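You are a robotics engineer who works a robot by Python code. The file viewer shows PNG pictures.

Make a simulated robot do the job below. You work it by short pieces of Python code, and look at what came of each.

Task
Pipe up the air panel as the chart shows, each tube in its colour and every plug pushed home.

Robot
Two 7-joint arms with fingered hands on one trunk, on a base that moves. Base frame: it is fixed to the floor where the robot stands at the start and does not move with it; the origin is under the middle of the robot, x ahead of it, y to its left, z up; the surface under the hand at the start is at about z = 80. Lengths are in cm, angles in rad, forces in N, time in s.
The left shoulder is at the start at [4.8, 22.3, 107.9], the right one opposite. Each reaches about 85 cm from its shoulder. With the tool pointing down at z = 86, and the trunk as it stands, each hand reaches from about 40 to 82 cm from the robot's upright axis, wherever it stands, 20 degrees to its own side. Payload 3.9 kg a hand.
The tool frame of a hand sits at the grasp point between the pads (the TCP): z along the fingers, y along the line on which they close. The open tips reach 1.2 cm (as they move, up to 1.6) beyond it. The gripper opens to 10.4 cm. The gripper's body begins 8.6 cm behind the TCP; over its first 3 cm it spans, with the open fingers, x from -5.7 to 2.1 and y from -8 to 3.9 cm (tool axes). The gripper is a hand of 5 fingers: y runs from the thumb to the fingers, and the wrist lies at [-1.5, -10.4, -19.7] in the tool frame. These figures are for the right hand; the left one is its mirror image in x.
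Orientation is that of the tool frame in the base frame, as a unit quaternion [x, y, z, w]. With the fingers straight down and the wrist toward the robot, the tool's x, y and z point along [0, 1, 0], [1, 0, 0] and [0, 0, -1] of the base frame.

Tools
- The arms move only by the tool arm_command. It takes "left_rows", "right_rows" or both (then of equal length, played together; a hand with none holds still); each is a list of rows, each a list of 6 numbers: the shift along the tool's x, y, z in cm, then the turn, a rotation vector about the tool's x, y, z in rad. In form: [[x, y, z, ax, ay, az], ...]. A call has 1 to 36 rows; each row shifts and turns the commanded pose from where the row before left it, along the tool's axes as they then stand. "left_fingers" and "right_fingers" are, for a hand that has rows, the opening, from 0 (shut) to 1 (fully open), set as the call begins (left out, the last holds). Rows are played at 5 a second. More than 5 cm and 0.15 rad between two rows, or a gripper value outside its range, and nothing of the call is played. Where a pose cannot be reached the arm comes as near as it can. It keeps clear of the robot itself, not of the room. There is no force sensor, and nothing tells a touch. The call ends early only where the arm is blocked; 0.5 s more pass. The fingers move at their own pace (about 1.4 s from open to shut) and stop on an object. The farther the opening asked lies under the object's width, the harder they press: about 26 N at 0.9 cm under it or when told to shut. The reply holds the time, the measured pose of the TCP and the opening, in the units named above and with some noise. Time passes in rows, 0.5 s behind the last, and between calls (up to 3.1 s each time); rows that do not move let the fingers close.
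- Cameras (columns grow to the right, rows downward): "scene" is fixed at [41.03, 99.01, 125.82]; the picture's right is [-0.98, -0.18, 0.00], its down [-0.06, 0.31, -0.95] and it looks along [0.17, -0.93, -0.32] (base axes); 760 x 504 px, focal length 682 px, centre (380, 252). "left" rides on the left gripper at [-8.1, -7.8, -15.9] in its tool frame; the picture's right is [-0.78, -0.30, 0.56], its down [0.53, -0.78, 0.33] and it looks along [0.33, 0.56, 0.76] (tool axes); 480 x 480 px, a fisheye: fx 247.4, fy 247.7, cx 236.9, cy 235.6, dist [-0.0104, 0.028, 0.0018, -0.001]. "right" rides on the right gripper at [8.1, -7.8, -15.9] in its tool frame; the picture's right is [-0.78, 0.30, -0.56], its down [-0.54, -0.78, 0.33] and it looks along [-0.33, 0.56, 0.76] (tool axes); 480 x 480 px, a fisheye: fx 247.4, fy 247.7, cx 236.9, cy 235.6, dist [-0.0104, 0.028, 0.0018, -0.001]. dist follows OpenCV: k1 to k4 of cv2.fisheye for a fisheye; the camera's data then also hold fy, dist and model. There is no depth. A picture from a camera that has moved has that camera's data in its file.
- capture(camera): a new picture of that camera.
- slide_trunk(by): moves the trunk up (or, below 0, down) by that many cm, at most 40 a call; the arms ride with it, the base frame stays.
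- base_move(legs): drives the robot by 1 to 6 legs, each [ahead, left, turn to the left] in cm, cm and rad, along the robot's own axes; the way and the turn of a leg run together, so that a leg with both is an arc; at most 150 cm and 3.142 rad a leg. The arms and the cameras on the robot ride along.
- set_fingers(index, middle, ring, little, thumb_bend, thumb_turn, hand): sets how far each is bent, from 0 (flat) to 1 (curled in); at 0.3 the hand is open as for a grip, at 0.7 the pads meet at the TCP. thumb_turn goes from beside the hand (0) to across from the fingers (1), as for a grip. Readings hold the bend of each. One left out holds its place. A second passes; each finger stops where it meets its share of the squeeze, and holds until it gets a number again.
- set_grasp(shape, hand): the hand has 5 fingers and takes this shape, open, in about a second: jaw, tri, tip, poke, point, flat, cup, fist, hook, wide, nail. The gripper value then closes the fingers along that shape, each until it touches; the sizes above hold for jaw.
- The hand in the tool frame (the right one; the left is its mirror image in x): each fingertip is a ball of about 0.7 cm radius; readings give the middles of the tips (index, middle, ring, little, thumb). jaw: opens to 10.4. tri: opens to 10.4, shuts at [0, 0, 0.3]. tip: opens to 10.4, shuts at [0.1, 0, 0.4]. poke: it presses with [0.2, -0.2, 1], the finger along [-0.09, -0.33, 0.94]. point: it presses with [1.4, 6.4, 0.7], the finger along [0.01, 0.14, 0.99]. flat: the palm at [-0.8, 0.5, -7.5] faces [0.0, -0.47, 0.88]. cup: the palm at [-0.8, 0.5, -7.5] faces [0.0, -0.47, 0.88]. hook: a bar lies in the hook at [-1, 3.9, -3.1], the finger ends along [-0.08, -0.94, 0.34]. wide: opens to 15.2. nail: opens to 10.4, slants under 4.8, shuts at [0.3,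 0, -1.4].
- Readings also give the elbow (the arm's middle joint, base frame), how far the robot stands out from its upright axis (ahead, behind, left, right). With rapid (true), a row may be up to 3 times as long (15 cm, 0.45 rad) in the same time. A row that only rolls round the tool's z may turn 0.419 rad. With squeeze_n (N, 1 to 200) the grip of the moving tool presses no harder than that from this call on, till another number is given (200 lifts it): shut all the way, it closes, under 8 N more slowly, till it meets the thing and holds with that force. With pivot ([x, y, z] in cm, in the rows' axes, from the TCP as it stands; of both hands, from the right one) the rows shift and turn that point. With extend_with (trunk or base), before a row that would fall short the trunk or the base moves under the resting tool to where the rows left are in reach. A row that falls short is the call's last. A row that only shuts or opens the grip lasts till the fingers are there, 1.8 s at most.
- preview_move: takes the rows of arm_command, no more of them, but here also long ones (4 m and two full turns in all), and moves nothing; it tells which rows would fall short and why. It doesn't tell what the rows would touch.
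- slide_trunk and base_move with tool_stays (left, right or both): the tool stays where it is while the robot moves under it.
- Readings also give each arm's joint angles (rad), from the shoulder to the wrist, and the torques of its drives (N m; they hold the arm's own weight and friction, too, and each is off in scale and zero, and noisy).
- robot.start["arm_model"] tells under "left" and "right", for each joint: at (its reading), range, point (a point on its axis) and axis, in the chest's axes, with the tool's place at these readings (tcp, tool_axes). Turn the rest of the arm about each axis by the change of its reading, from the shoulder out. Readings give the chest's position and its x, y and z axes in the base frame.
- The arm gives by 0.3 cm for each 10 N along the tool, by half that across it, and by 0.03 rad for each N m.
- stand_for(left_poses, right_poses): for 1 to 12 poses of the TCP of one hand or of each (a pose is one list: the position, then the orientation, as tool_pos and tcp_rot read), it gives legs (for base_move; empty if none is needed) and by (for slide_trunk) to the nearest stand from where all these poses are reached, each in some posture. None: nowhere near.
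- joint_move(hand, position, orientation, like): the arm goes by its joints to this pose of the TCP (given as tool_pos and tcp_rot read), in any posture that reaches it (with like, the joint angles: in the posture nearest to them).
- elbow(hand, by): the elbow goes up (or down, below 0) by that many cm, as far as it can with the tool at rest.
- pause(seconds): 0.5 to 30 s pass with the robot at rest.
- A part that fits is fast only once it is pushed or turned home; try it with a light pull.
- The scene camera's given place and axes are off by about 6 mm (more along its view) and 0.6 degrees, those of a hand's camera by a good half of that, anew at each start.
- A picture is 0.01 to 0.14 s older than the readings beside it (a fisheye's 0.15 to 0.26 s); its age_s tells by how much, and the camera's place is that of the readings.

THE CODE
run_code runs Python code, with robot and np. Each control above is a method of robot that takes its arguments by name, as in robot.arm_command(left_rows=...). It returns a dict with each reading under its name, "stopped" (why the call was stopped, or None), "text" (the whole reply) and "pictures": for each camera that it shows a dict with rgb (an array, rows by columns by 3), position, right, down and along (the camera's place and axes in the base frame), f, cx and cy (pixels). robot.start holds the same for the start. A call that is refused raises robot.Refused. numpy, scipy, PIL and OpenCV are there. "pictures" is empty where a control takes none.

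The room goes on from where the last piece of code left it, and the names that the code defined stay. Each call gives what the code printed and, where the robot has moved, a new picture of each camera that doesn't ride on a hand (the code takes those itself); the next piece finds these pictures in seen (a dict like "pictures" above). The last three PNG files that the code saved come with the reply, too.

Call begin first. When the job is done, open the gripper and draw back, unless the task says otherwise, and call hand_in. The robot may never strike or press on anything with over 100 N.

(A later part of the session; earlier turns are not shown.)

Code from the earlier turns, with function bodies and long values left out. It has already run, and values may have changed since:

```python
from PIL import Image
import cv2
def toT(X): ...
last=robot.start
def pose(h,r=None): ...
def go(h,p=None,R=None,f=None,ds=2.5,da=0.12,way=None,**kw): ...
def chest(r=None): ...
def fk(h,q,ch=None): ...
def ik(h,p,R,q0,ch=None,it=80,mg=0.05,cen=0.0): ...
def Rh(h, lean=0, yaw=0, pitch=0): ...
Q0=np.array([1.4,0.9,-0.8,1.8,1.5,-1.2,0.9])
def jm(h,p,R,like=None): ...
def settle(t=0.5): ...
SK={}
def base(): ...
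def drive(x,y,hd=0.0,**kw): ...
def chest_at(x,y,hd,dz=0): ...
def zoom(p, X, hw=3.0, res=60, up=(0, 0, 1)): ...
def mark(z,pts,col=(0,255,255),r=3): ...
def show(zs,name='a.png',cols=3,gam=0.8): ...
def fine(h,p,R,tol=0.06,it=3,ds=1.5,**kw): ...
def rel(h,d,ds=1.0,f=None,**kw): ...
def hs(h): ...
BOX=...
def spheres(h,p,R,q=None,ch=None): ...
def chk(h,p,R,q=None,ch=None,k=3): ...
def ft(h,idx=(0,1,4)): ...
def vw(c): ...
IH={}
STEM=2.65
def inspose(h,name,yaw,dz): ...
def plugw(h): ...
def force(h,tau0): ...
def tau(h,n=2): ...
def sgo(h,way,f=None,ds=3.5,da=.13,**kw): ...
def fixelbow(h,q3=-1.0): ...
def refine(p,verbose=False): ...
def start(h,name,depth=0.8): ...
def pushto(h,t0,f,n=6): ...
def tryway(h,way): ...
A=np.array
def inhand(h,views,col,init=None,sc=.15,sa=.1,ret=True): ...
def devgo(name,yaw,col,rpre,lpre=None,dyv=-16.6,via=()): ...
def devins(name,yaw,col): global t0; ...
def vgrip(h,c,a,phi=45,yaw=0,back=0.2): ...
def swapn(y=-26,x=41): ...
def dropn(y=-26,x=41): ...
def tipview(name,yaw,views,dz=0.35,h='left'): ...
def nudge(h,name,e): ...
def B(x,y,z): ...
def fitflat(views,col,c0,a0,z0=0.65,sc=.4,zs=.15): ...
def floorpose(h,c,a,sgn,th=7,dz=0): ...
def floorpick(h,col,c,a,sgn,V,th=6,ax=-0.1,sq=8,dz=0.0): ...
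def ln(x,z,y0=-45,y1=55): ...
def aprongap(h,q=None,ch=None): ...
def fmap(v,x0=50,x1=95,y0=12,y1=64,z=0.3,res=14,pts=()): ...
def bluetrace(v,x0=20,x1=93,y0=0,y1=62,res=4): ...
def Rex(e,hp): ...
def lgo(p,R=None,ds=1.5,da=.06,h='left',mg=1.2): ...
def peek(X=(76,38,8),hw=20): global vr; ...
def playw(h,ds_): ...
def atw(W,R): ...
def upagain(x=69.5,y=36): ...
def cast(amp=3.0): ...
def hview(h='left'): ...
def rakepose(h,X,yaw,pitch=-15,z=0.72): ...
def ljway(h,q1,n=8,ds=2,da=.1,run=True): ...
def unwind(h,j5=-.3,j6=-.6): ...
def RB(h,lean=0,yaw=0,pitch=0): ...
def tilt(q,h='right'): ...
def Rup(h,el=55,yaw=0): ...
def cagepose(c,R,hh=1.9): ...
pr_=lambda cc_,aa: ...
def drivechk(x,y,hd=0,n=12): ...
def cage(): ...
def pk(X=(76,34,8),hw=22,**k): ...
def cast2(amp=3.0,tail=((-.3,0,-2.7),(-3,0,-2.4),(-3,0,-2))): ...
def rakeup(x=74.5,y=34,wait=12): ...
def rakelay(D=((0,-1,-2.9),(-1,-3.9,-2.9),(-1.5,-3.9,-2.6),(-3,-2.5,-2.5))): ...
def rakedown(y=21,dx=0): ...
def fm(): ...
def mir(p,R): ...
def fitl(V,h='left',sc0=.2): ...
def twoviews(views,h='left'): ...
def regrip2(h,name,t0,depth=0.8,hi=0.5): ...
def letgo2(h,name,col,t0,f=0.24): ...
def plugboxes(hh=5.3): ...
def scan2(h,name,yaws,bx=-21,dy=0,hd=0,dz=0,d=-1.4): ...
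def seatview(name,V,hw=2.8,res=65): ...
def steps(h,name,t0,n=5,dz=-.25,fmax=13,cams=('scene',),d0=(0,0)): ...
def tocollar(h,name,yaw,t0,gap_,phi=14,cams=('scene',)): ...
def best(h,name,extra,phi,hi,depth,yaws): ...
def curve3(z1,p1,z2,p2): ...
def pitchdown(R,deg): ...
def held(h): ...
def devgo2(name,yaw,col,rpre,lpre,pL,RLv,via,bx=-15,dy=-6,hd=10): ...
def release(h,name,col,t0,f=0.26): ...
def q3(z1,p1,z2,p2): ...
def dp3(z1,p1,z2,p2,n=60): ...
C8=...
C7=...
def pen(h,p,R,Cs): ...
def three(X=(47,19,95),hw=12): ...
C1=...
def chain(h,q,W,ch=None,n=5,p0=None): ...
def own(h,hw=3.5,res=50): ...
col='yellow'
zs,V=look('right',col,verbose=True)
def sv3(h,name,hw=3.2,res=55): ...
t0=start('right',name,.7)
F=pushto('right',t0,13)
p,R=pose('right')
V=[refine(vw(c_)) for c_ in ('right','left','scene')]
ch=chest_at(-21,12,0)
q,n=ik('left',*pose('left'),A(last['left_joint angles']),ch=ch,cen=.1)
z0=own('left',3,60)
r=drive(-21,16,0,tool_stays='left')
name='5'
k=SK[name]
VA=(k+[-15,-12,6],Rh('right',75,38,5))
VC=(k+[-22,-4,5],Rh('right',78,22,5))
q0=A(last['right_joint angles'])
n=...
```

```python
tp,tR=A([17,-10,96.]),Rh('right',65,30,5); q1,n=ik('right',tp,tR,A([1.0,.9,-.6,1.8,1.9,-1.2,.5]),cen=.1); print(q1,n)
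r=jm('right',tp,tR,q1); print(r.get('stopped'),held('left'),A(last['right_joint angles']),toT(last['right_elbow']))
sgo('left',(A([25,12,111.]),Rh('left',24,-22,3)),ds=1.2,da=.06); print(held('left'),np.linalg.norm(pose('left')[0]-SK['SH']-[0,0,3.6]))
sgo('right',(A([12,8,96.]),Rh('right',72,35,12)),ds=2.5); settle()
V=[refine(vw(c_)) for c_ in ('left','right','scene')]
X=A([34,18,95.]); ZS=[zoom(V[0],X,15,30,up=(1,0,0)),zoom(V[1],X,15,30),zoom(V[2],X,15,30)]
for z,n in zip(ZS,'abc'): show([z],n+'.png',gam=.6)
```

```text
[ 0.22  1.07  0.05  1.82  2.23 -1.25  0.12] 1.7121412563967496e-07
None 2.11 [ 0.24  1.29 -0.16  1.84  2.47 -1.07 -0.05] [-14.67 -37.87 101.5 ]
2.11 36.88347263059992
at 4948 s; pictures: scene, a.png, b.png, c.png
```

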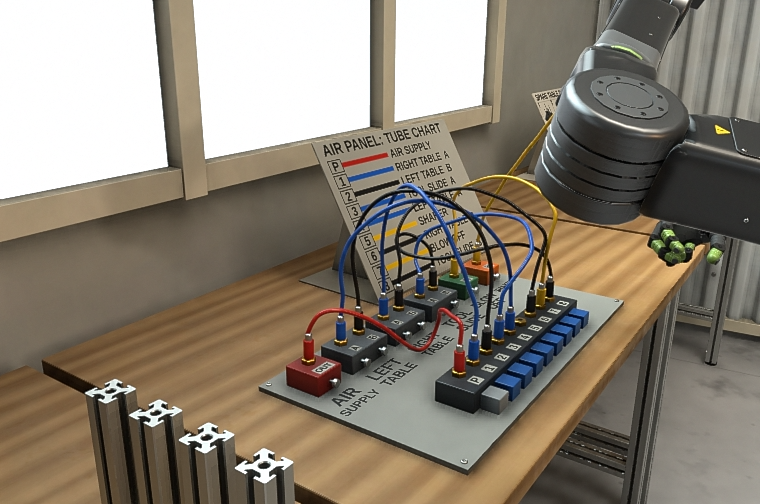

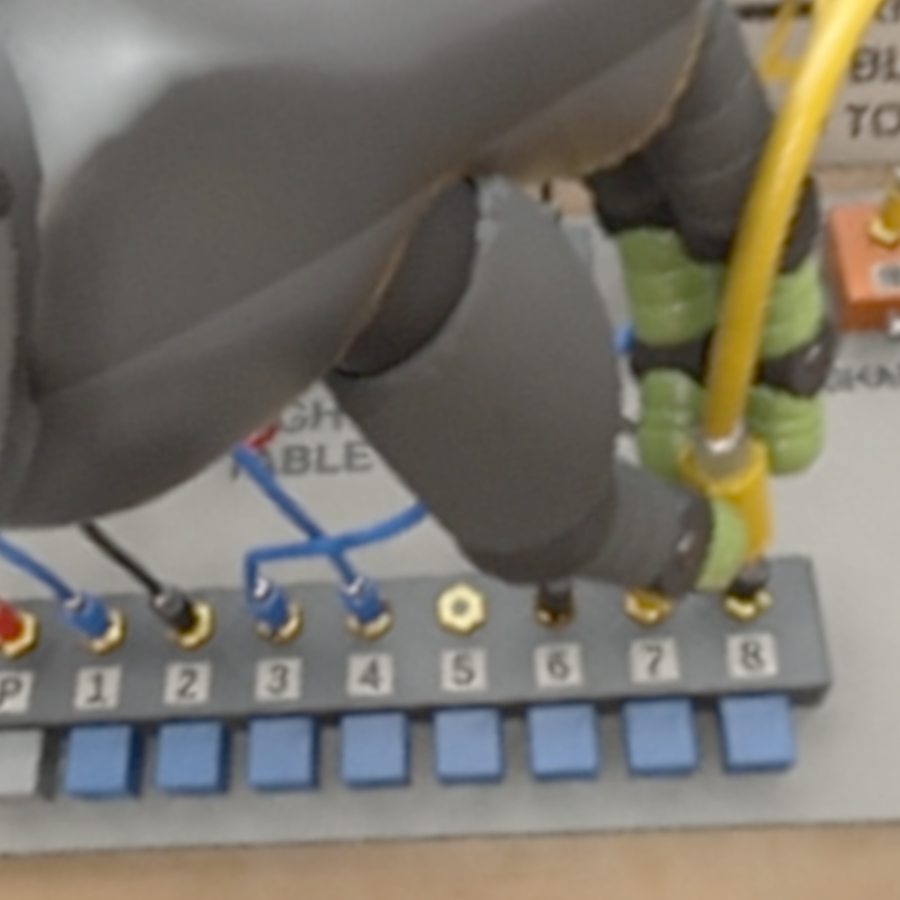

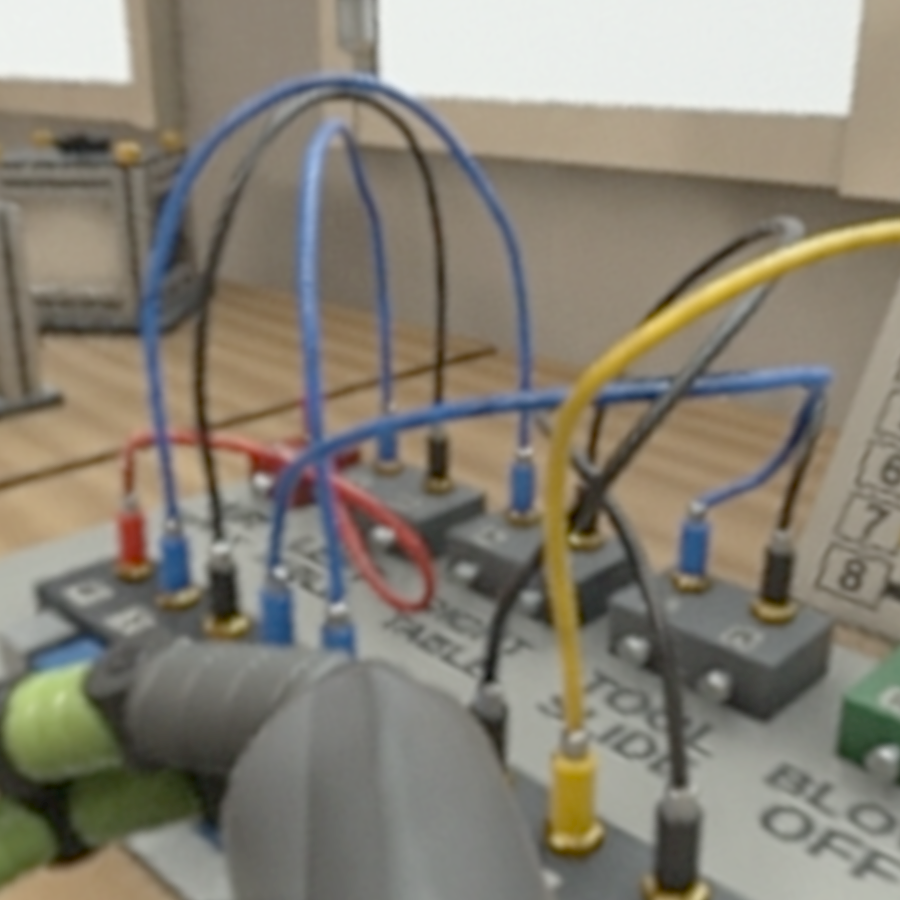

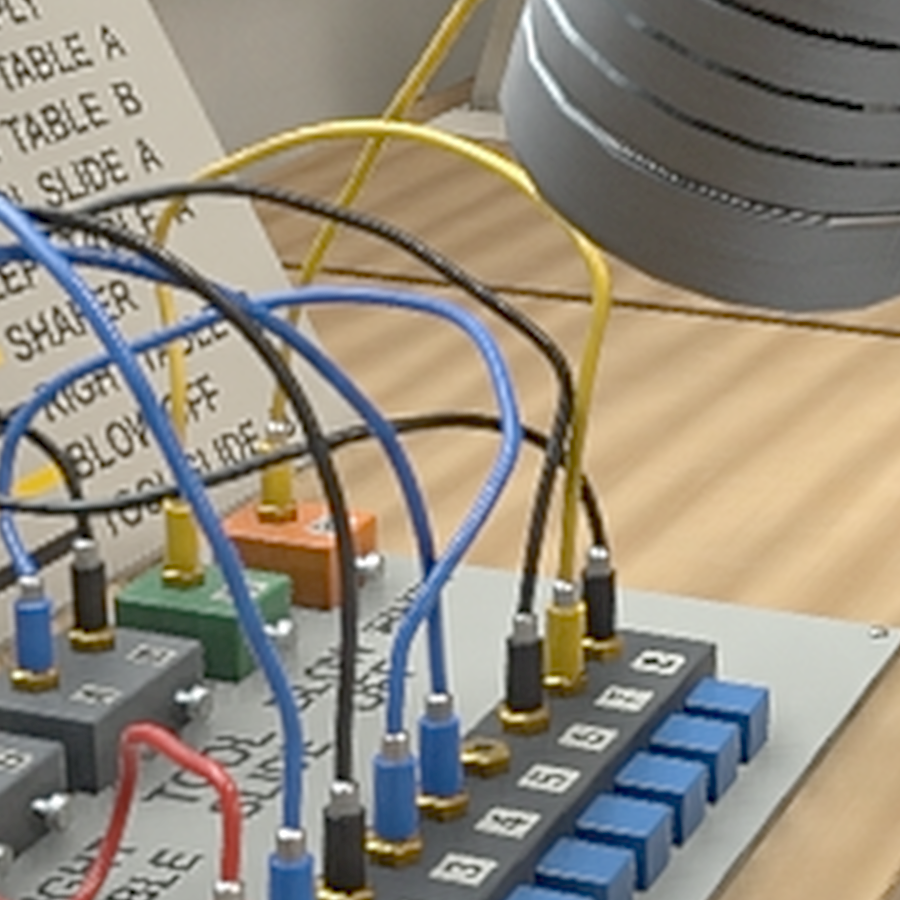

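```python
C3=dp3(ZS[1],[(276,570),(283,500),(305,460),(360,432),(450,410),(560,397),(680,385),(780,378),(822,378),(805,420),(765,470),(700,505)],ZS[2],[(395,735),(402,650),(440,585),(490,500),(512,430),(490,350),(430,305),(330,293),(220,315),(100,360),(20,420),(5,490),(28,580)])
C4=dp3(ZS[1],[(338,605),(325,490),(310,370),(306,260),(315,170),(335,128)],ZS[2],[(440,695),(428,570),(395,440),(320,355),(220,295),(100,262),(0,250)])
C6n=dp3(ZS[1],[(490,690),(500,610),(540,555),(600,490),(660,410),(730,330),(790,245),(785,228)],ZS[2],[(525,615),(535,520),(565,420),(555,360),(480,290),(370,225),(250,190),(130,195)])
for C in (C3,C4,C6n): print(C[::6].round(1).tolist())
z=dict(ZS[0]); z['rgb']=z['rgb'].copy(); mark(z,C3[::2],(255,0,0),2); mark(z,C4[::2],(0,255,255),2); mark(z,C6n[::2],(255,0,255),2); show([z],gam=.6)
BOXA={n:BOX.pop(n) for n in ('arch','archr')}
ch=chest()
for yw in (-60,-45,-30,-15,0,15):
    p,R=inspose('left',name,yw,-1.4); q,n=ik('left',p,R,Q0,cen=.4)
    print(yw,round(n,3),chk('left',p,R,q,k=3),pen('left',p,R,(C3,C4,C6n,C1,C7)))
```

```text
len 43.9
len 23.0
len 25.4
[[32.3, 26.0, 88.8], [31.9, 24.7, 91.8], [31.2, 21.9, 94.4], [31.5, 18.7, 96.2], [32.9, 16.5, 96.9], [34.4, 14.3, 97.6], [36.3, 12.6, 97.8], [38.3, 11.0, 97.9], [41.7, 10.0, 97.6], [45.6, 11.0, 96.7], [49.1, 12.8, 95.5], [52.1, 14.6, 93.3], [52.4, 16.4, 90.0], [50.3, 18.5, 88.1]]
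[[32.4, 22.4, 88.5], [32.5, 22.7, 90.3], [32.5, 23.0, 92.1], [32.7, 23.4, 93.8], [32.9, 23.9, 95.5], [33.1, 24.3, 97.2], [33.9, 25.3, 98.8], [34.7, 26.4, 100.4], [36.1, 27.8, 101.9], [37.5, 29.3, 102.9], [39.1, 30.6, 103.6], [40.7, 32.0, 104.2]]
[[32.6, 14.7, 88.2], [32.6, 14.4, 90.4], [32.5, 13.1, 92.7], [32.4, 11.7, 94.5], [33.0, 10.9, 96.0], [34.3, 10.7, 97.1], [35.7, 10.6, 98.2], [37.4, 10.5, 99.1], [39.4, 10.7, 100.1], [41.8, 11.2, 100.9], [44.2, 12.1, 101.6], [46.5, 13.5, 101.6]]
-60 0.0 [(-0.4, 'p4', 'tIP'), (-0.0, 't4', 'tIP'), (0.9, 'p6', 'iDIP')] [(-0.4, 'tbase', [31.0, 23.0, 94.0]), (-2.5, 'palm2', [34.0, 25.0, 98.0]), (1.6, 'iDIP', [33.0, 15.0, 88.0]), (-1.6, 'wrist', [35.0, 36.0, 101.0]), (4.7, 'iPIP', [32.0, 11.0, 90.0])]
-45 0.0 [(0.4, 'p4', 'tIP'), (0.9, 't4', 'tIP'), (1.4, 'p6', 'iDIP')] [(-0.9, 'tbase', [31.0, 23.0, 94.0]), (-2.3, 'palm2', [33.0, 24.0, 98.0]), (2.1, 'iDIP', [33.0, 15.0, 88.0]), (1.1, 'wrist', [35.0, 36.0, 101.0]), (5.4, 'iPIP', [32.0, 11.0, 90.0])]
-30 0.0 [(0.6, 't4', 'rDIP'), (1.1, 'p4', 'rDIP'), (1.9, 'p6', 'iDIP')] [(-0.5, 'palm', [31.0, 23.0, 94.0]), (-2.4, 'palm', [33.0, 24.0, 95.0]), (2.6, 'iDIP', [33.0, 15.0, 88.0]), (4.3, 'flange', [33.0, 35.0, 96.0]), (6.0, 'iDIP', [33.0, 11.0, 88.0])]
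-15 0.0 [(-0.3, 't4', 'rDIP'), (0.8, 'p4', 'rDIP'), (1.5, 't3', 'lDIP')] [(-1.4, 'palm', [31.0, 23.0, 94.0]), (-3.1, 'palm', [33.0, 24.0, 95.0]), (3.2, 'iDIP', [33.0, 15.0, 88.0]), (6.5, 'palm2', [33.0, 35.0, 96.0]), (6.5, 'iDIP', [33.0, 11.0, 88.0])]
0 0.0 [(-0.7, 't4', 'rDIP'), (0.8, 'p4', 'rDIP'), (1.2, 't3', 'lDIP')] [(-1.9, 'palm', [31.0, 23.0, 94.0]), (-2.2, 'palm', [33.0, 24.0, 95.0]), (3.7, 'iDIP', [33.0, 15.0, 88.0]), (6.5, 'lMCP', [32.0, 33.0, 91.0]), (7.0, 'iDIP', [33.0, 11.0, 88.0])]
15 0.0 [(0.3, 't3', 'lPIP'), (0.3, 't4', 'rDIP'), (1.0, 'p4', 'rDIP')] [(-2.0, 'palm', [31.0, 21.0, 95.0]), (-1.0, 'palm', [33.0, 24.0, 95.0]), (4.1, 'tIP', [33.0, 15.0, 88.0]), (6.6, 'lMCP', [32.0, 33.0, 91.0]), (6.3, 'cam', [32.0, 10.0, 99.0])]
at 4948 s; pictures: a.png
```

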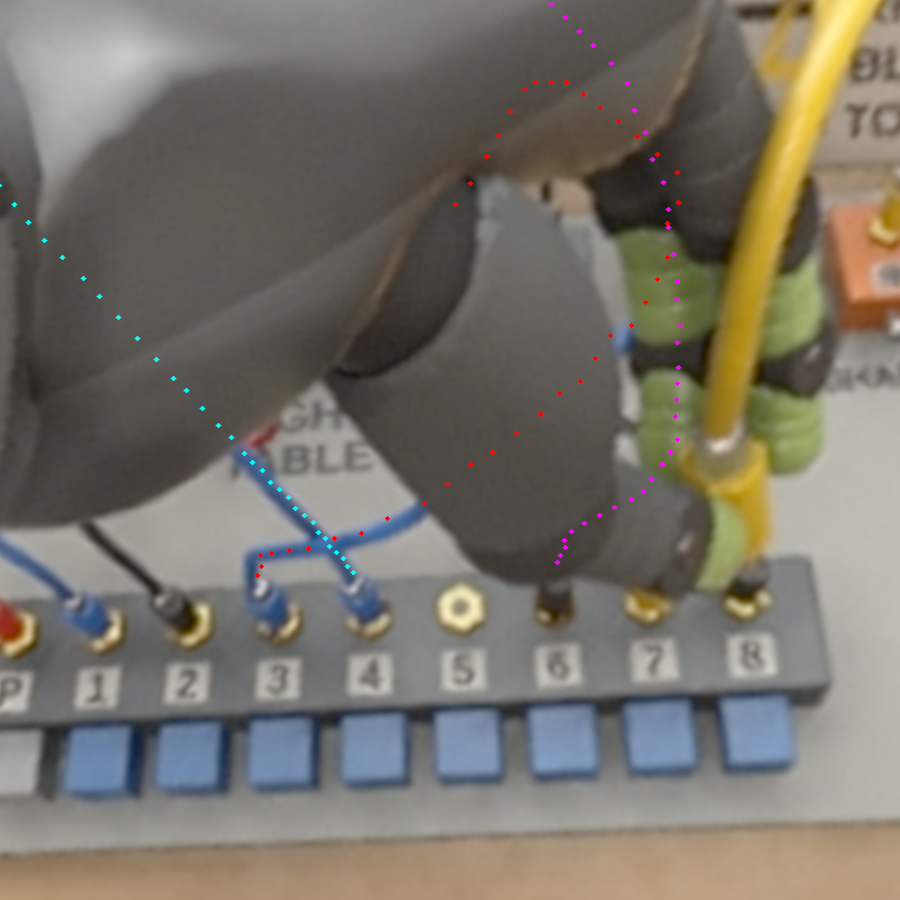

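```python
sgo('left',(A([22,12,101.]),Rh('left',20,-25,0)),ds=1.2,da=.06); print(held('left'),np.linalg.norm(pose('left')[0]-SK['SH']-[0,0,3.6]))
sgo('right',(A([12,6,97.]),Rh('right',75,35,12)),ds=2); settle(); V=[vw('left'),vw('right')]; V[0]['wt']=.25
sgo('right',(A([8,14,96.]),Rh('right',78,5,12)),ds=2); settle(); V.append(vw('right'))
zs=inhand('left',V,col,IH['left']); show(zs,gam=.6); print(ft('left'))
def plot(h,p,R,Cs,fn='b.png',ctr=(33,20,94),hw=13,res=25):
    C,r,N=spheres(h,p,R); ims=[]; ctr=A(ctr,float); n=2*hw*res
    for (u,v) in (((0,-1,0),(-1,0,0)),((0,-1,0),(0,0,-1)),((1,0,0),(0,0,-1))):
        im=np.full((n,n,3),255,np.uint8); f=lambda X:(int(((X-ctr)@A(u)+hw)*res),int(((X-ctr)@A(v)+hw)*res))
        for X,rr,nm in zip(C,r,N): cv2.circle(im,f(X),int(rr*res),(120,120,120),1); cv2.putText(im,nm,f(X),0,.35,(0,120,0))
        for nme in SK:
            cv2.line(im,f(SK[nme]),f(SK[nme]+[0,0,3.6]),(200,120,0),8)
        for Cv,cl in Cs: cv2.polylines(im,[A([f(X) for X in Cv])],False,cl,3)
        ims.append(im)
    Image.fromarray(np.hstack(ims)).save(fn)
plot('left',*inspose('left',name,-35,-1.4),((C3,(0,0,255)),(C4,(0,160,255)),(C6n,(0,0,0)),(C7,(220,200,0)),(C8,(90,0,90))))
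```

```text
2.11 34.101176350392095
Traceback (most recent call last):
  File "code458", line 3, in <module>
    sgo('right',(A([8,14,96.]),Rh('right',78,5,12)),ds=2); settle(); V.append(vw('right'))
    ~~~^^^^^^^^^^^^^^^^^^^^^^^^^^^^^^^^^^^^^^^^^^^^^^^^^^
  File "code62", line 24, in sgo
    if w[0]<0 or gp[0]<1.5 or 'every' not in tx: raise RuntimeError('not moved: %s %s %s'%(w,gp,tx[:250]))
                                                 ^^^^^^^^^^^^^^^^^^^^^^^^^^^^^^^^^^^^^^^^^^^^^^^^^^^^^^^^^
RuntimeError: not moved: (13.0, 'table', 'lPIP', [11.3, 7.1, 96.9]) (8.1, 'tIP', 'iPIP') right hand would fall short: row 1 (row 1: joint 4 at its end (1 is at the shoulder); short by 5.5 cm and 0.314 rad; the last pose is in reach with the trunk moved by 10.0 cm; with extend_with the robot looks for a place from which the rows are in re
at 4952 s; pictures: scene
```

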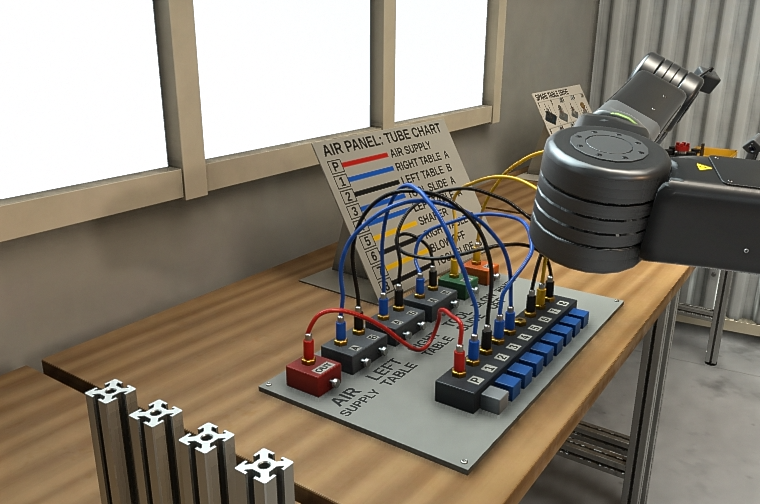

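```python
print(toT(last['left_elbow']),A(last['right_joint angles']))
sgo('right',(A([15,3,97.]),Rh('right',75,62,10)),ds=2); settle(); V.append(vw('right'))
zs=inhand('left',V,col,IH['left']); show(zs,gam=.6); print(ft('left'))
def plot(h,p,R,Cs,fn='b.png',ctr=(33,20,94),hw=12,res=25):
    C,r,N=spheres(h,p,R); ims=[]; ctr=A(ctr,float); n=2*hw*res
    for (u,v) in (((0,-1,0),(-1,0,0)),((0,-1,0),(0,0,-1)),((1,0,0),(0,0,-1))):
        im=np.full((n,n,3),255,np.uint8); f=lambda X:(int(((X-ctr)@A(u)+hw)*res),int(((X-ctr)@A(v)+hw)*res))
        for X,rr,nm in zip(C,r,N): cv2.circle(im,f(X),int(rr*res),(120,120,120),1); cv2.putText(im,nm,f(X),0,.4,(0,120,0))
        for nme in SK:
            cv2.line(im,f(SK[nme]),f(SK[nme]+[0,0,3.6]),(200,120,0),8)
        for Cv,cl in Cs: cv2.polylines(im,[A([f(X) for X in Cv])],False,cl,3)
        ims.append(im)
    Image.fromarray(np.hstack(ims)).save(fn)
CS=((C3,(0,0,255)),(C4,(0,160,255)),(C6n,(0,0,0)),(C7,(220,200,0)),(C8,(90,0,90)))
plot('left',*inspose('left',name,-35,-1.4),CS)
```

```text
[ 12.04  53.35 112.98] [ 0.31  1.15 -0.42  2.26  2.2  -0.6   0.29]
left G [-0.13  0.22  0.44] 1.18 c [-0.    0.32  0.75] a [ 0.23 -0.11  0.97] tip [0.62 0.03 3.31] phi 14 tilt -6 [0.26 0.45 0.49] rep 0.0
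[-0.85  1.15  0.52  0.92  0.76  0.5  -0.07 -0.96  0.3 ]
at 4957 s; pictures: scene, a.png, b.png
```

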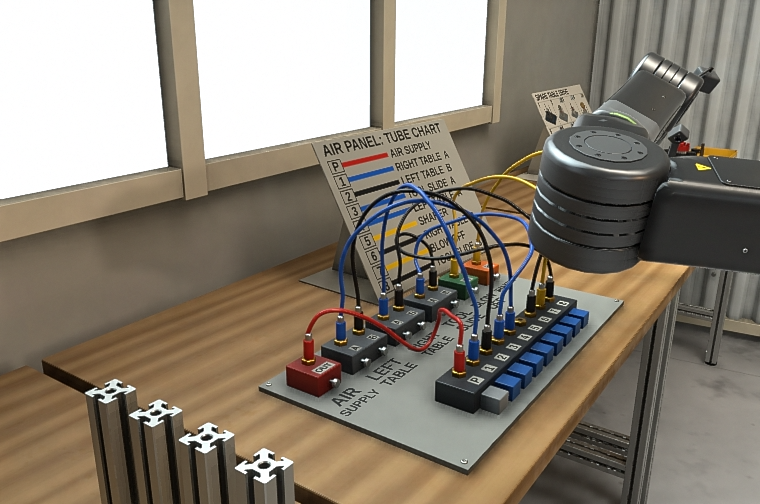

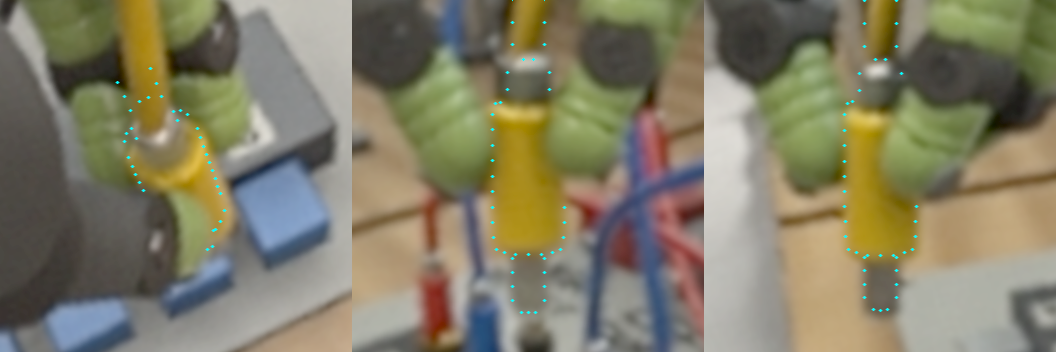

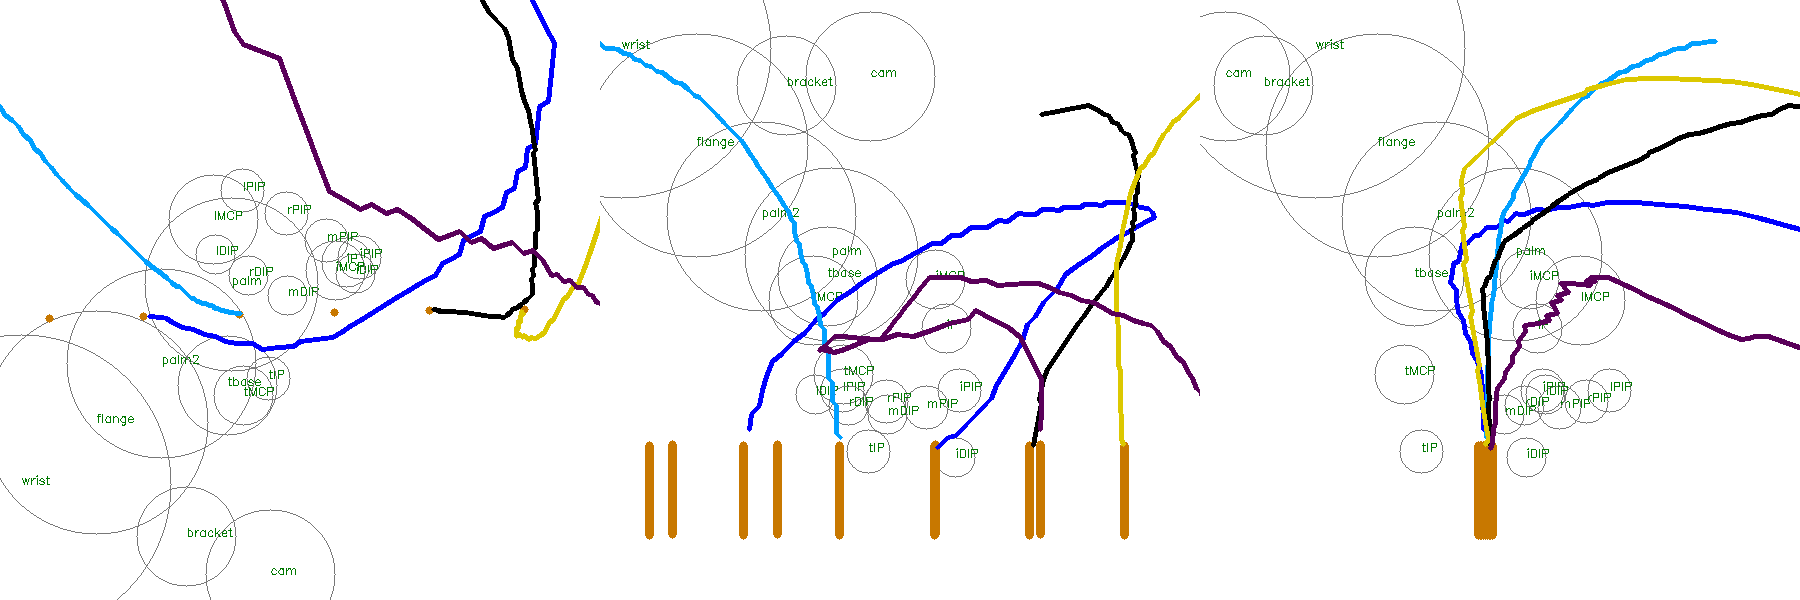

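```python
def Rins(yw): return inspose('left',name,yw,0)[1]
W=[(A([23,13,111.]),Rins(-20)),(A([37,17.5,111.]),Rins(-12)),(A([37,17.7,102.]),Rins(-12))]
tryway('left',W); print([pen('left',*w,(C3,C4,C6n,C1,C7,C8)) for w in W[1:]])
for w in W: sgo('left',w,ds=1.2,da=.06); print(held('left'),ft('left'))
sgo('right',(A([14,4,96.]),Rh('right',72,40,10)),ds=2); settle()
def three2(X=(34,19,95),hw=11):
    r=210/hw+.001; X=A(X,float); return [zoom(vw('right'),X,hw,r),zoom(vw('scene'),X,hw,r),zoom(vw('left'),X-[0,0,3],hw,r,up=(1,0,0))]
show(three2((35,19,97),12),gam=.6); print(toT(last['left_elbow']))
```

```text
[ 23.  13. 111.] [ 1.96  0.49 -1.29  1.97  1.35 -1.37  1.27] x [ 0.36  0.9  -0.23] err 0.00 margin 0.55
[ 37.   17.5 111. ] [ 1.91  0.47 -1.34  1.54  1.31 -1.28  0.99] x [ 0.23  0.95 -0.23] err 0.00 margin 0.73
[ 37.   17.7 102. ] [ 1.76  0.52 -1.42  1.66  1.16 -1.16  1.08] x [ 0.23  0.95 -0.23] err 0.00 margin 0.85
(12.8, 't4', 'tIP', [37.0, 17.7, 102.0]) every row is in reach
left fingertips at the last pose, as now bent (base frame): [[41.5, -1.2, 102.0], [42.2, 0.5, 101.6], [42.7, 4.1, 107.9], [43.3, 5.2, 108.0], [40.3, 0.9, 101.7]]
[[(14.2, 'tIP', [34.0, 15.0, 97.0]), (12.5, 'lDIP', [38.0, 29.0, 103.0]), (11.6, 'iDIP', [45.0, 12.0, 102.0]), (12.6, 'lPIP', [44.0, 32.0, 106.0]), (12.8, 'iDIP', [37.0, 7.0, 103.0]), (16.4, 'iDIP', [37.0, 18.0, 95.0])], [(5.8, 'tIP', [33.0, 16.0, 97.0]), (5.6, 'lDIP', [36.0, 28.0, 102.0]), (5.9, 'iDIP', [41.0, 11.0, 101.0]), (8.8, 'lMCP', [44.0, 32.0, 106.0]), (8.6, 'tIP', [32.0, 10.0, 99.0]), (7.6, 'iDIP', [37.0, 18.0, 95.0])]]
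2.11 [-0.85  1.15  0.52  0.92  0.76  0.5  -0.07 -0.96  0.3 ]
2.11 [-0.85  1.15  0.52  0.92  0.76  0.5  -0.07 -0.96  0.3 ]
2.11 [-0.85  1.15  0.52  0.92  0.76  0.5  -0.07 -0.96  0.3 ]
[ 12.62  52.57 112.68]
at 4969 s; pictures: scene, a.png
```

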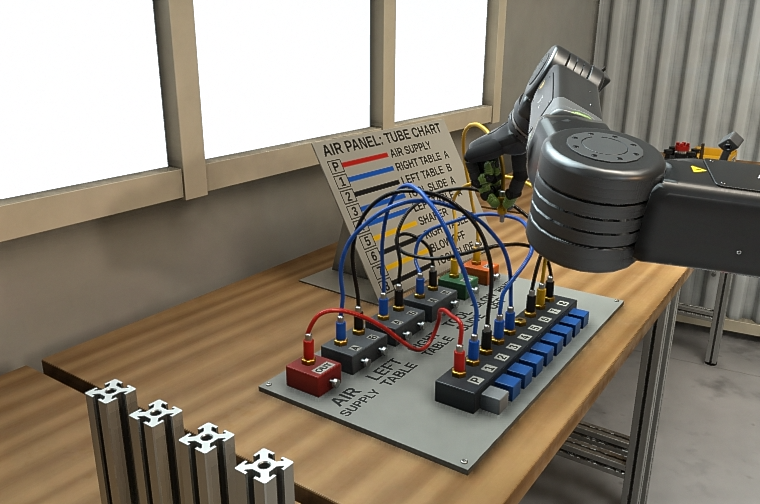

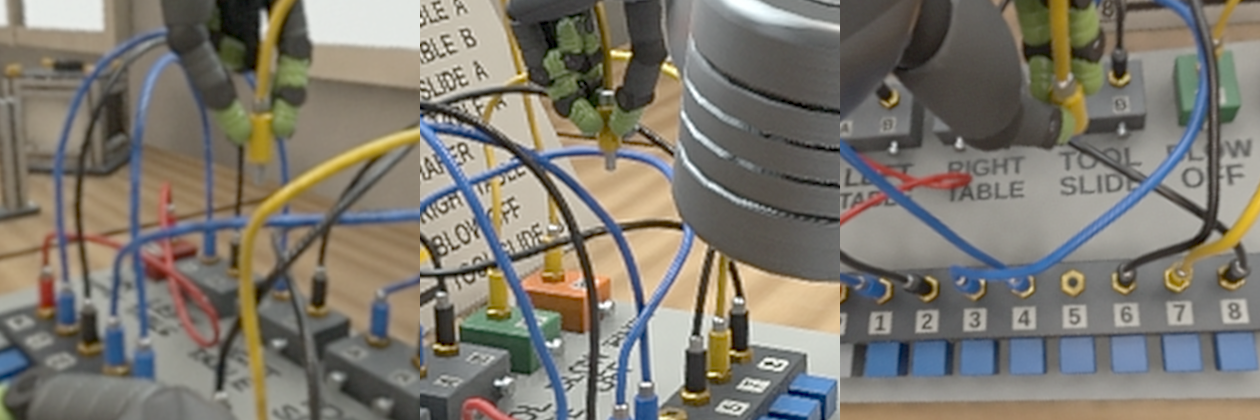

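```python
t0=tau('left'); zs=[]
for w in ((A([36.2,18,96.3]),Rins(-14)),(A([34.2,18.4,93.]),Rins(-22))):
    sgo('left',w,ds=.7,da=.04); settle(); F=force('left',t0); print(held('left'),ft('left'),F.round(1)); zs+=three2((34,19,94),10)
    if np.linalg.norm(F)>6: break
show(zs,gam=.6)
```

```text
2.11 [-0.85  1.15  0.52  0.92  0.76  0.5  -0.07 -0.96  0.3 ] [ 1.8  0.1 -0.6]
2.11 [-0.85  1.15  0.52  0.92  0.76  0.5  -0.07 -0.96  0.3 ] [ 1.9 -0.1 -0.7]
at 4975 s; pictures: scene, a.png
```

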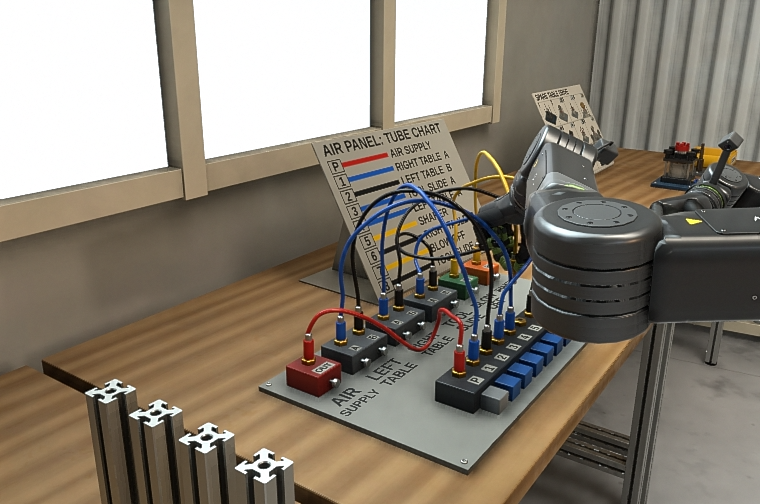

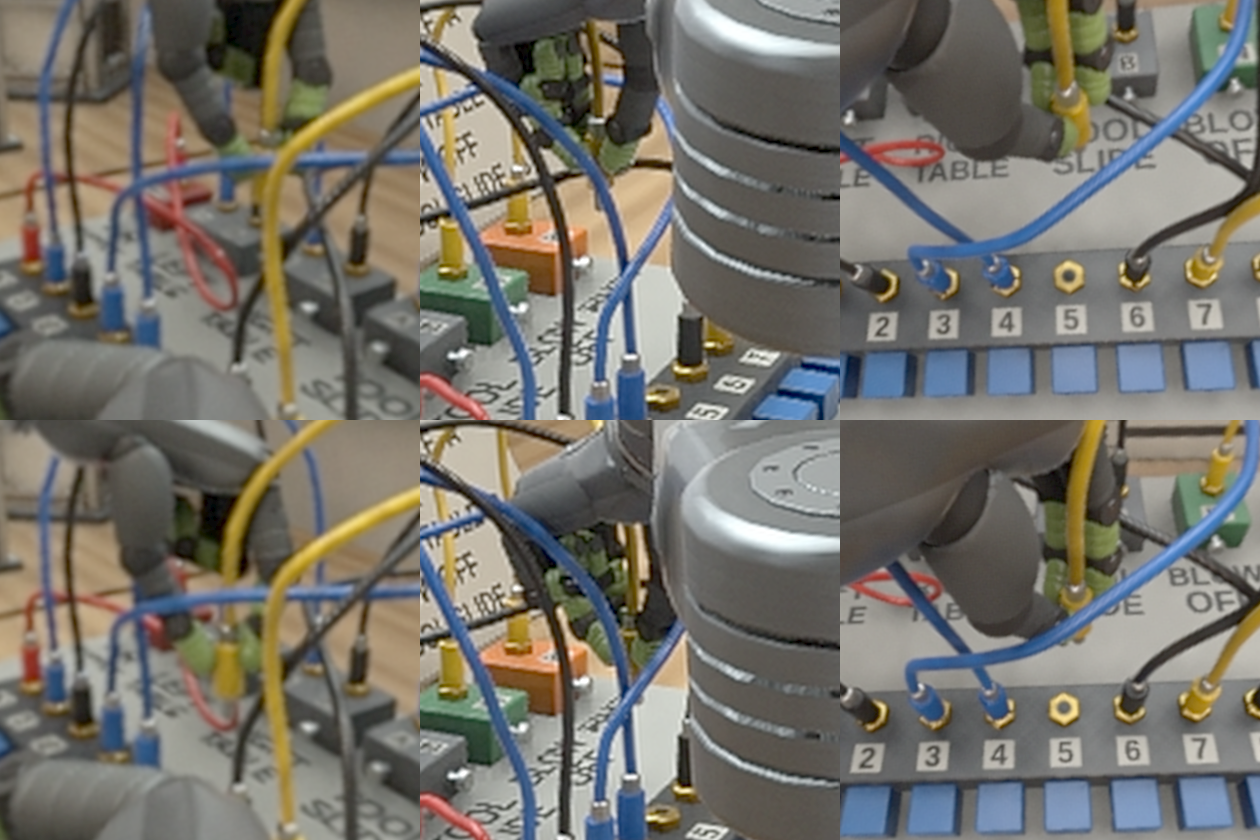

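```python
yaw=-30
p,R=inspose('left',name,yaw,2.2); sgo('left',(p,R),ds=.6,da=.04); settle(); print(held('left'),force('left',t0).round(1))
sgo('right',VA,ds=2); 
p,R=inspose('left',name,yaw,.9); fine('left',p,R,it=2,tol=.08,ds=.5); settle(); print(held('left'),force('left',t0).round(1),toT(last['left_elbow']))
fitl(twoviews((VA,VC))); show(three2((33,20,92),8),'b.png',gam=.6)
```

```text
2.11 [ 3.9 -1.  -0.3]
2.11 [ 5.  -2.4 -0.2] [  9.77  57.02 105.52]
tip [-0.07 -0.03  0.75] axis [ 0.01 -0.02 -1.  ] [0.12 0.37 0.45] in hand [-0.04  0.2   0.74] [ 0.23 -0.09  0.97] [-0.85  1.15  0.52  0.92  0.76  0.5  -0.07 -0.96  0.3 ]
at 4985 s; pictures: scene, a.png, b.png
```

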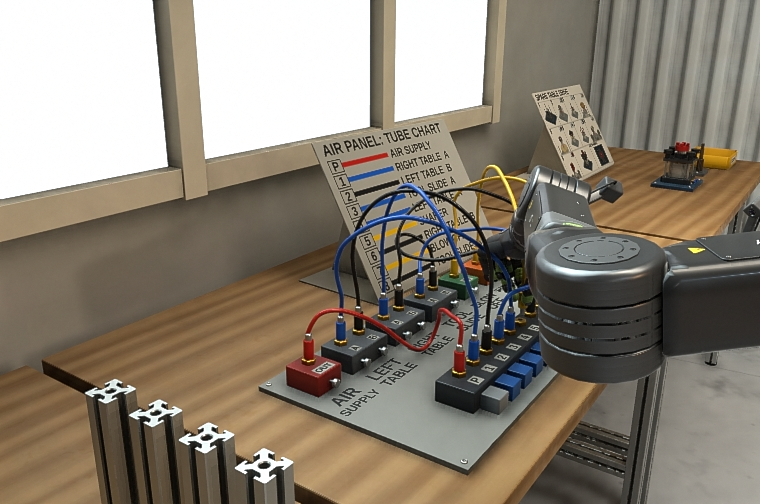

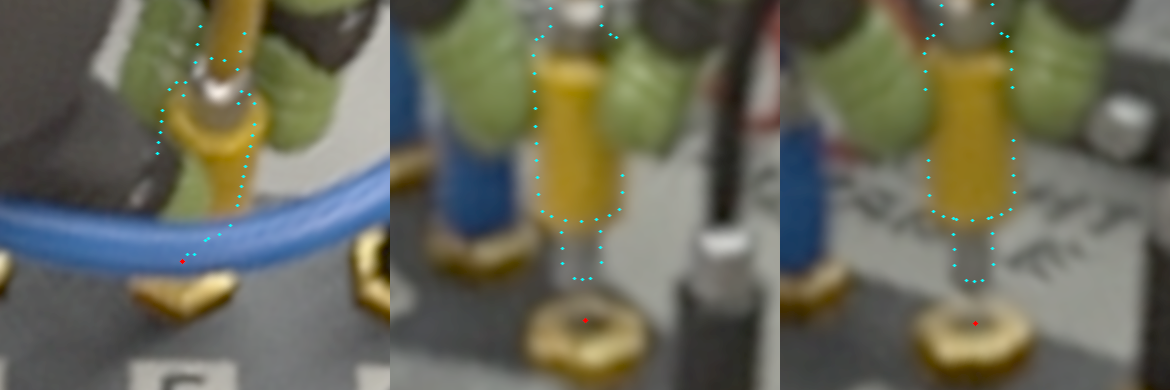

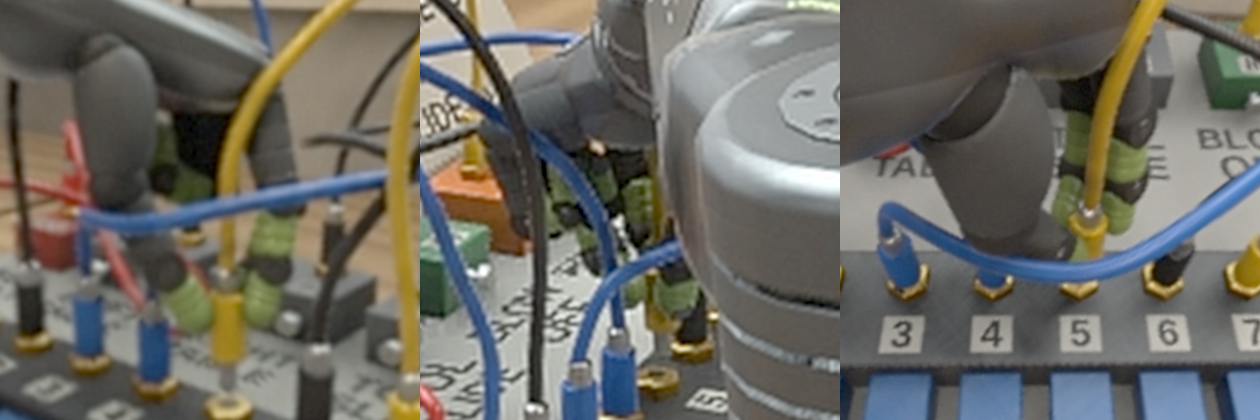

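```python
rel('left',[.07,-.02,-.15])
t0=start('left',name,.65)
vr=refine(vw('right')); show([seatview(n,[vr],3,60)[0] for n in ('3','4','5')],gam=.6)
```

```text
0 tip [0.01 0.05 0.24] F [-1.2  0.2 -0.3] [-0.85  1.15  0.52  0.92  0.76  0.5  -0.07 -0.96  0.3 ]
1 tip [-0.13  0.07  0.06] F [ 0.9 -0.6  2.5] [-0.85  1.15  0.52  0.9   0.74  0.22 -0.07 -0.96  0.3 ]
2 tip [ 0.03  0.1  -0.04] F [ 0.3 -0.1  5.9] [-0.85  1.15  0.52  0.9   0.74  0.22 -0.07 -0.96  0.3 ]
at 4991 s; pictures: scene, a.png
```

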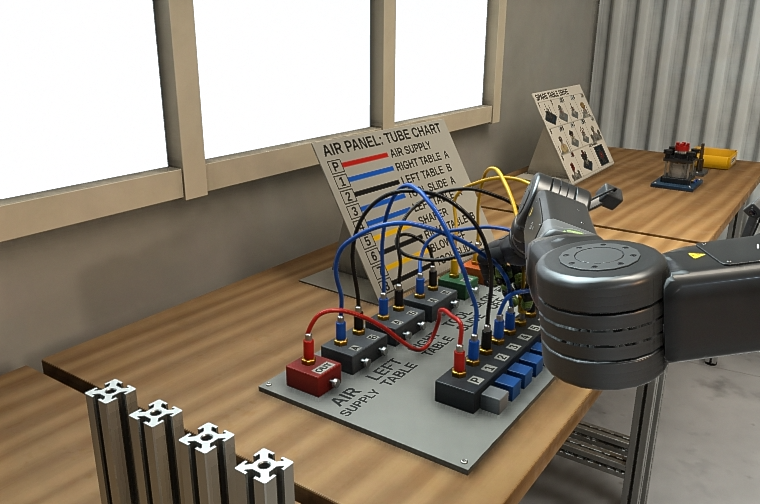

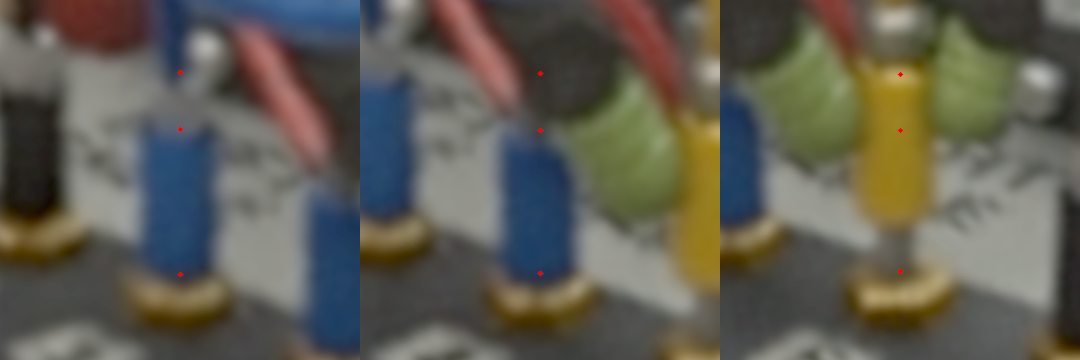

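```python
V=twoviews((VA,VC)); print(force('left',t0).round(1)); fitl(V)
show([mark(zoom(v,k+[0,0,.8],1.8,110),[k],(255,0,0),2) for v in V[1:]]+[mark(zoom(vw('scene'),k+[0,0,.8],1.8,110),[k],(255,0,0),2)],'b.png',gam=.6)
```

```text
[-0.7  1.   6.3]
tip [-0.04  0.11  0.14] axis [ 0.04  0.02 -1.  ] [0.27 0.49 0.32] in hand [-0.14  0.11  0.59] [ 0.27 -0.09  0.96] [-0.85  1.15  0.52  0.9   0.74  0.22 -0.07 -0.96  0.3 ]
at 4994 s; pictures: scene, a.png, b.png
```

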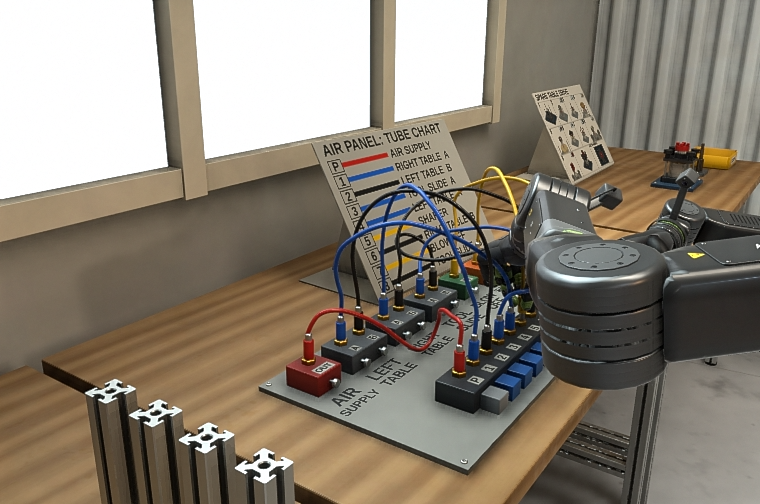

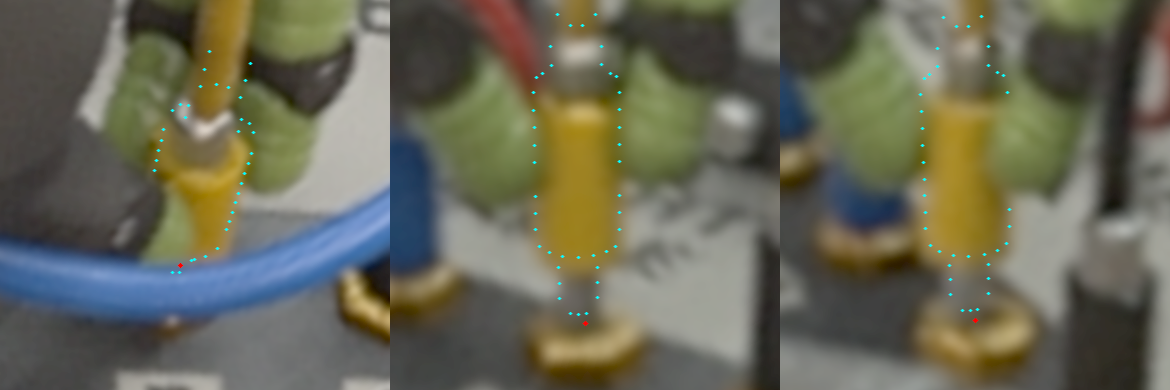

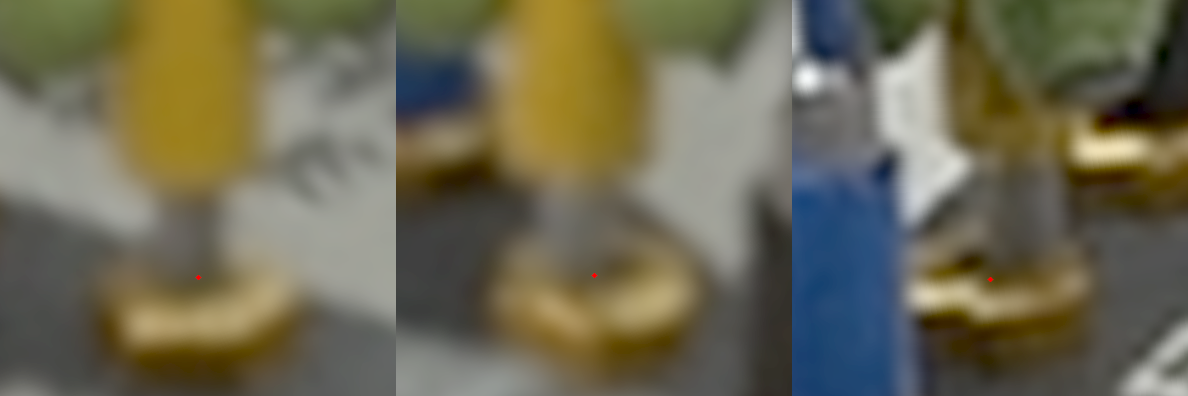

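```python
rel('left',[0,0,.55],.2); settle(); rel('left',[.24,.06,0],.15); settle(); print(force('left',t0).round(1))
def tv(): return [mark(zoom(v,k+[0,0,.8],1.8,110),[k],(255,0,0),2) for v in (refine(vw('right')),vw('scene'))]
show(tv(),gam=.6)
```

```text
[-0.9  0.6  0.4]
at 4997 s; pictures: scene, a.png
```

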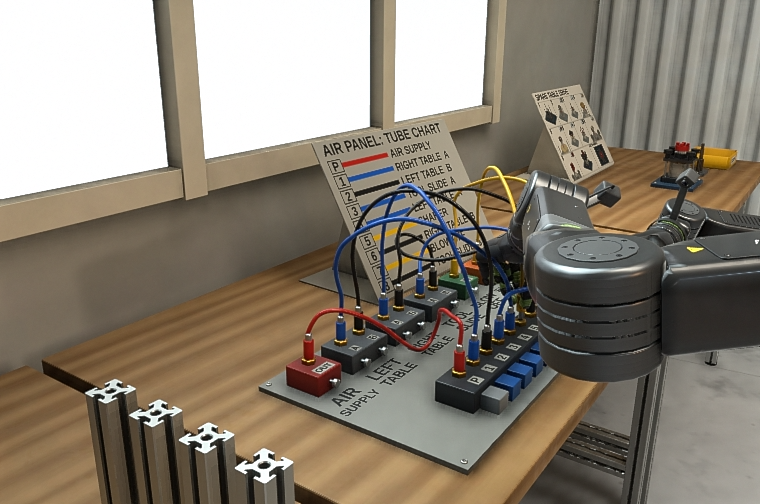

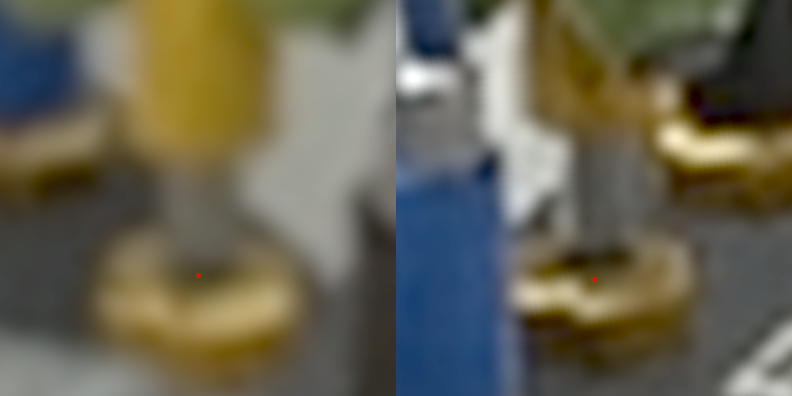

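```python
c_,a_=IH['left']; p,R=pose('left'); tipw=k+[0,0,.22]; IH['left']=(R.T@(tipw-p)-STEM*a_,a_); print(IH['left'])
t0=start('left',name,.65)
show(tv(),gam=.6)
```

```text
(array([-0.38,  0.2 ,  0.88]), array([ 0.27, -0.09,  0.96]))
0 tip [ 0.12 -0.1  -0.21] F [1.  0.3 2.1] [-0.85  1.15  0.52  0.9   0.74  0.22 -0.07 -0.96  0.3 ]
1 tip [ 0.14 -0.01 -0.37] F [0.5 0.4 4.6] [-0.85  1.15  0.52  0.9   0.74  0.22 -0.07 -0.96  0.3 ]
2 tip [ 0.11 -0.04 -0.67] F [ 0.8 -0.9  5.2] [-0.85  1.15  0.52  0.9   0.74  0.22 -0.07 -0.96  0.3 ]
at 5002 s; pictures: scene, a.png
```

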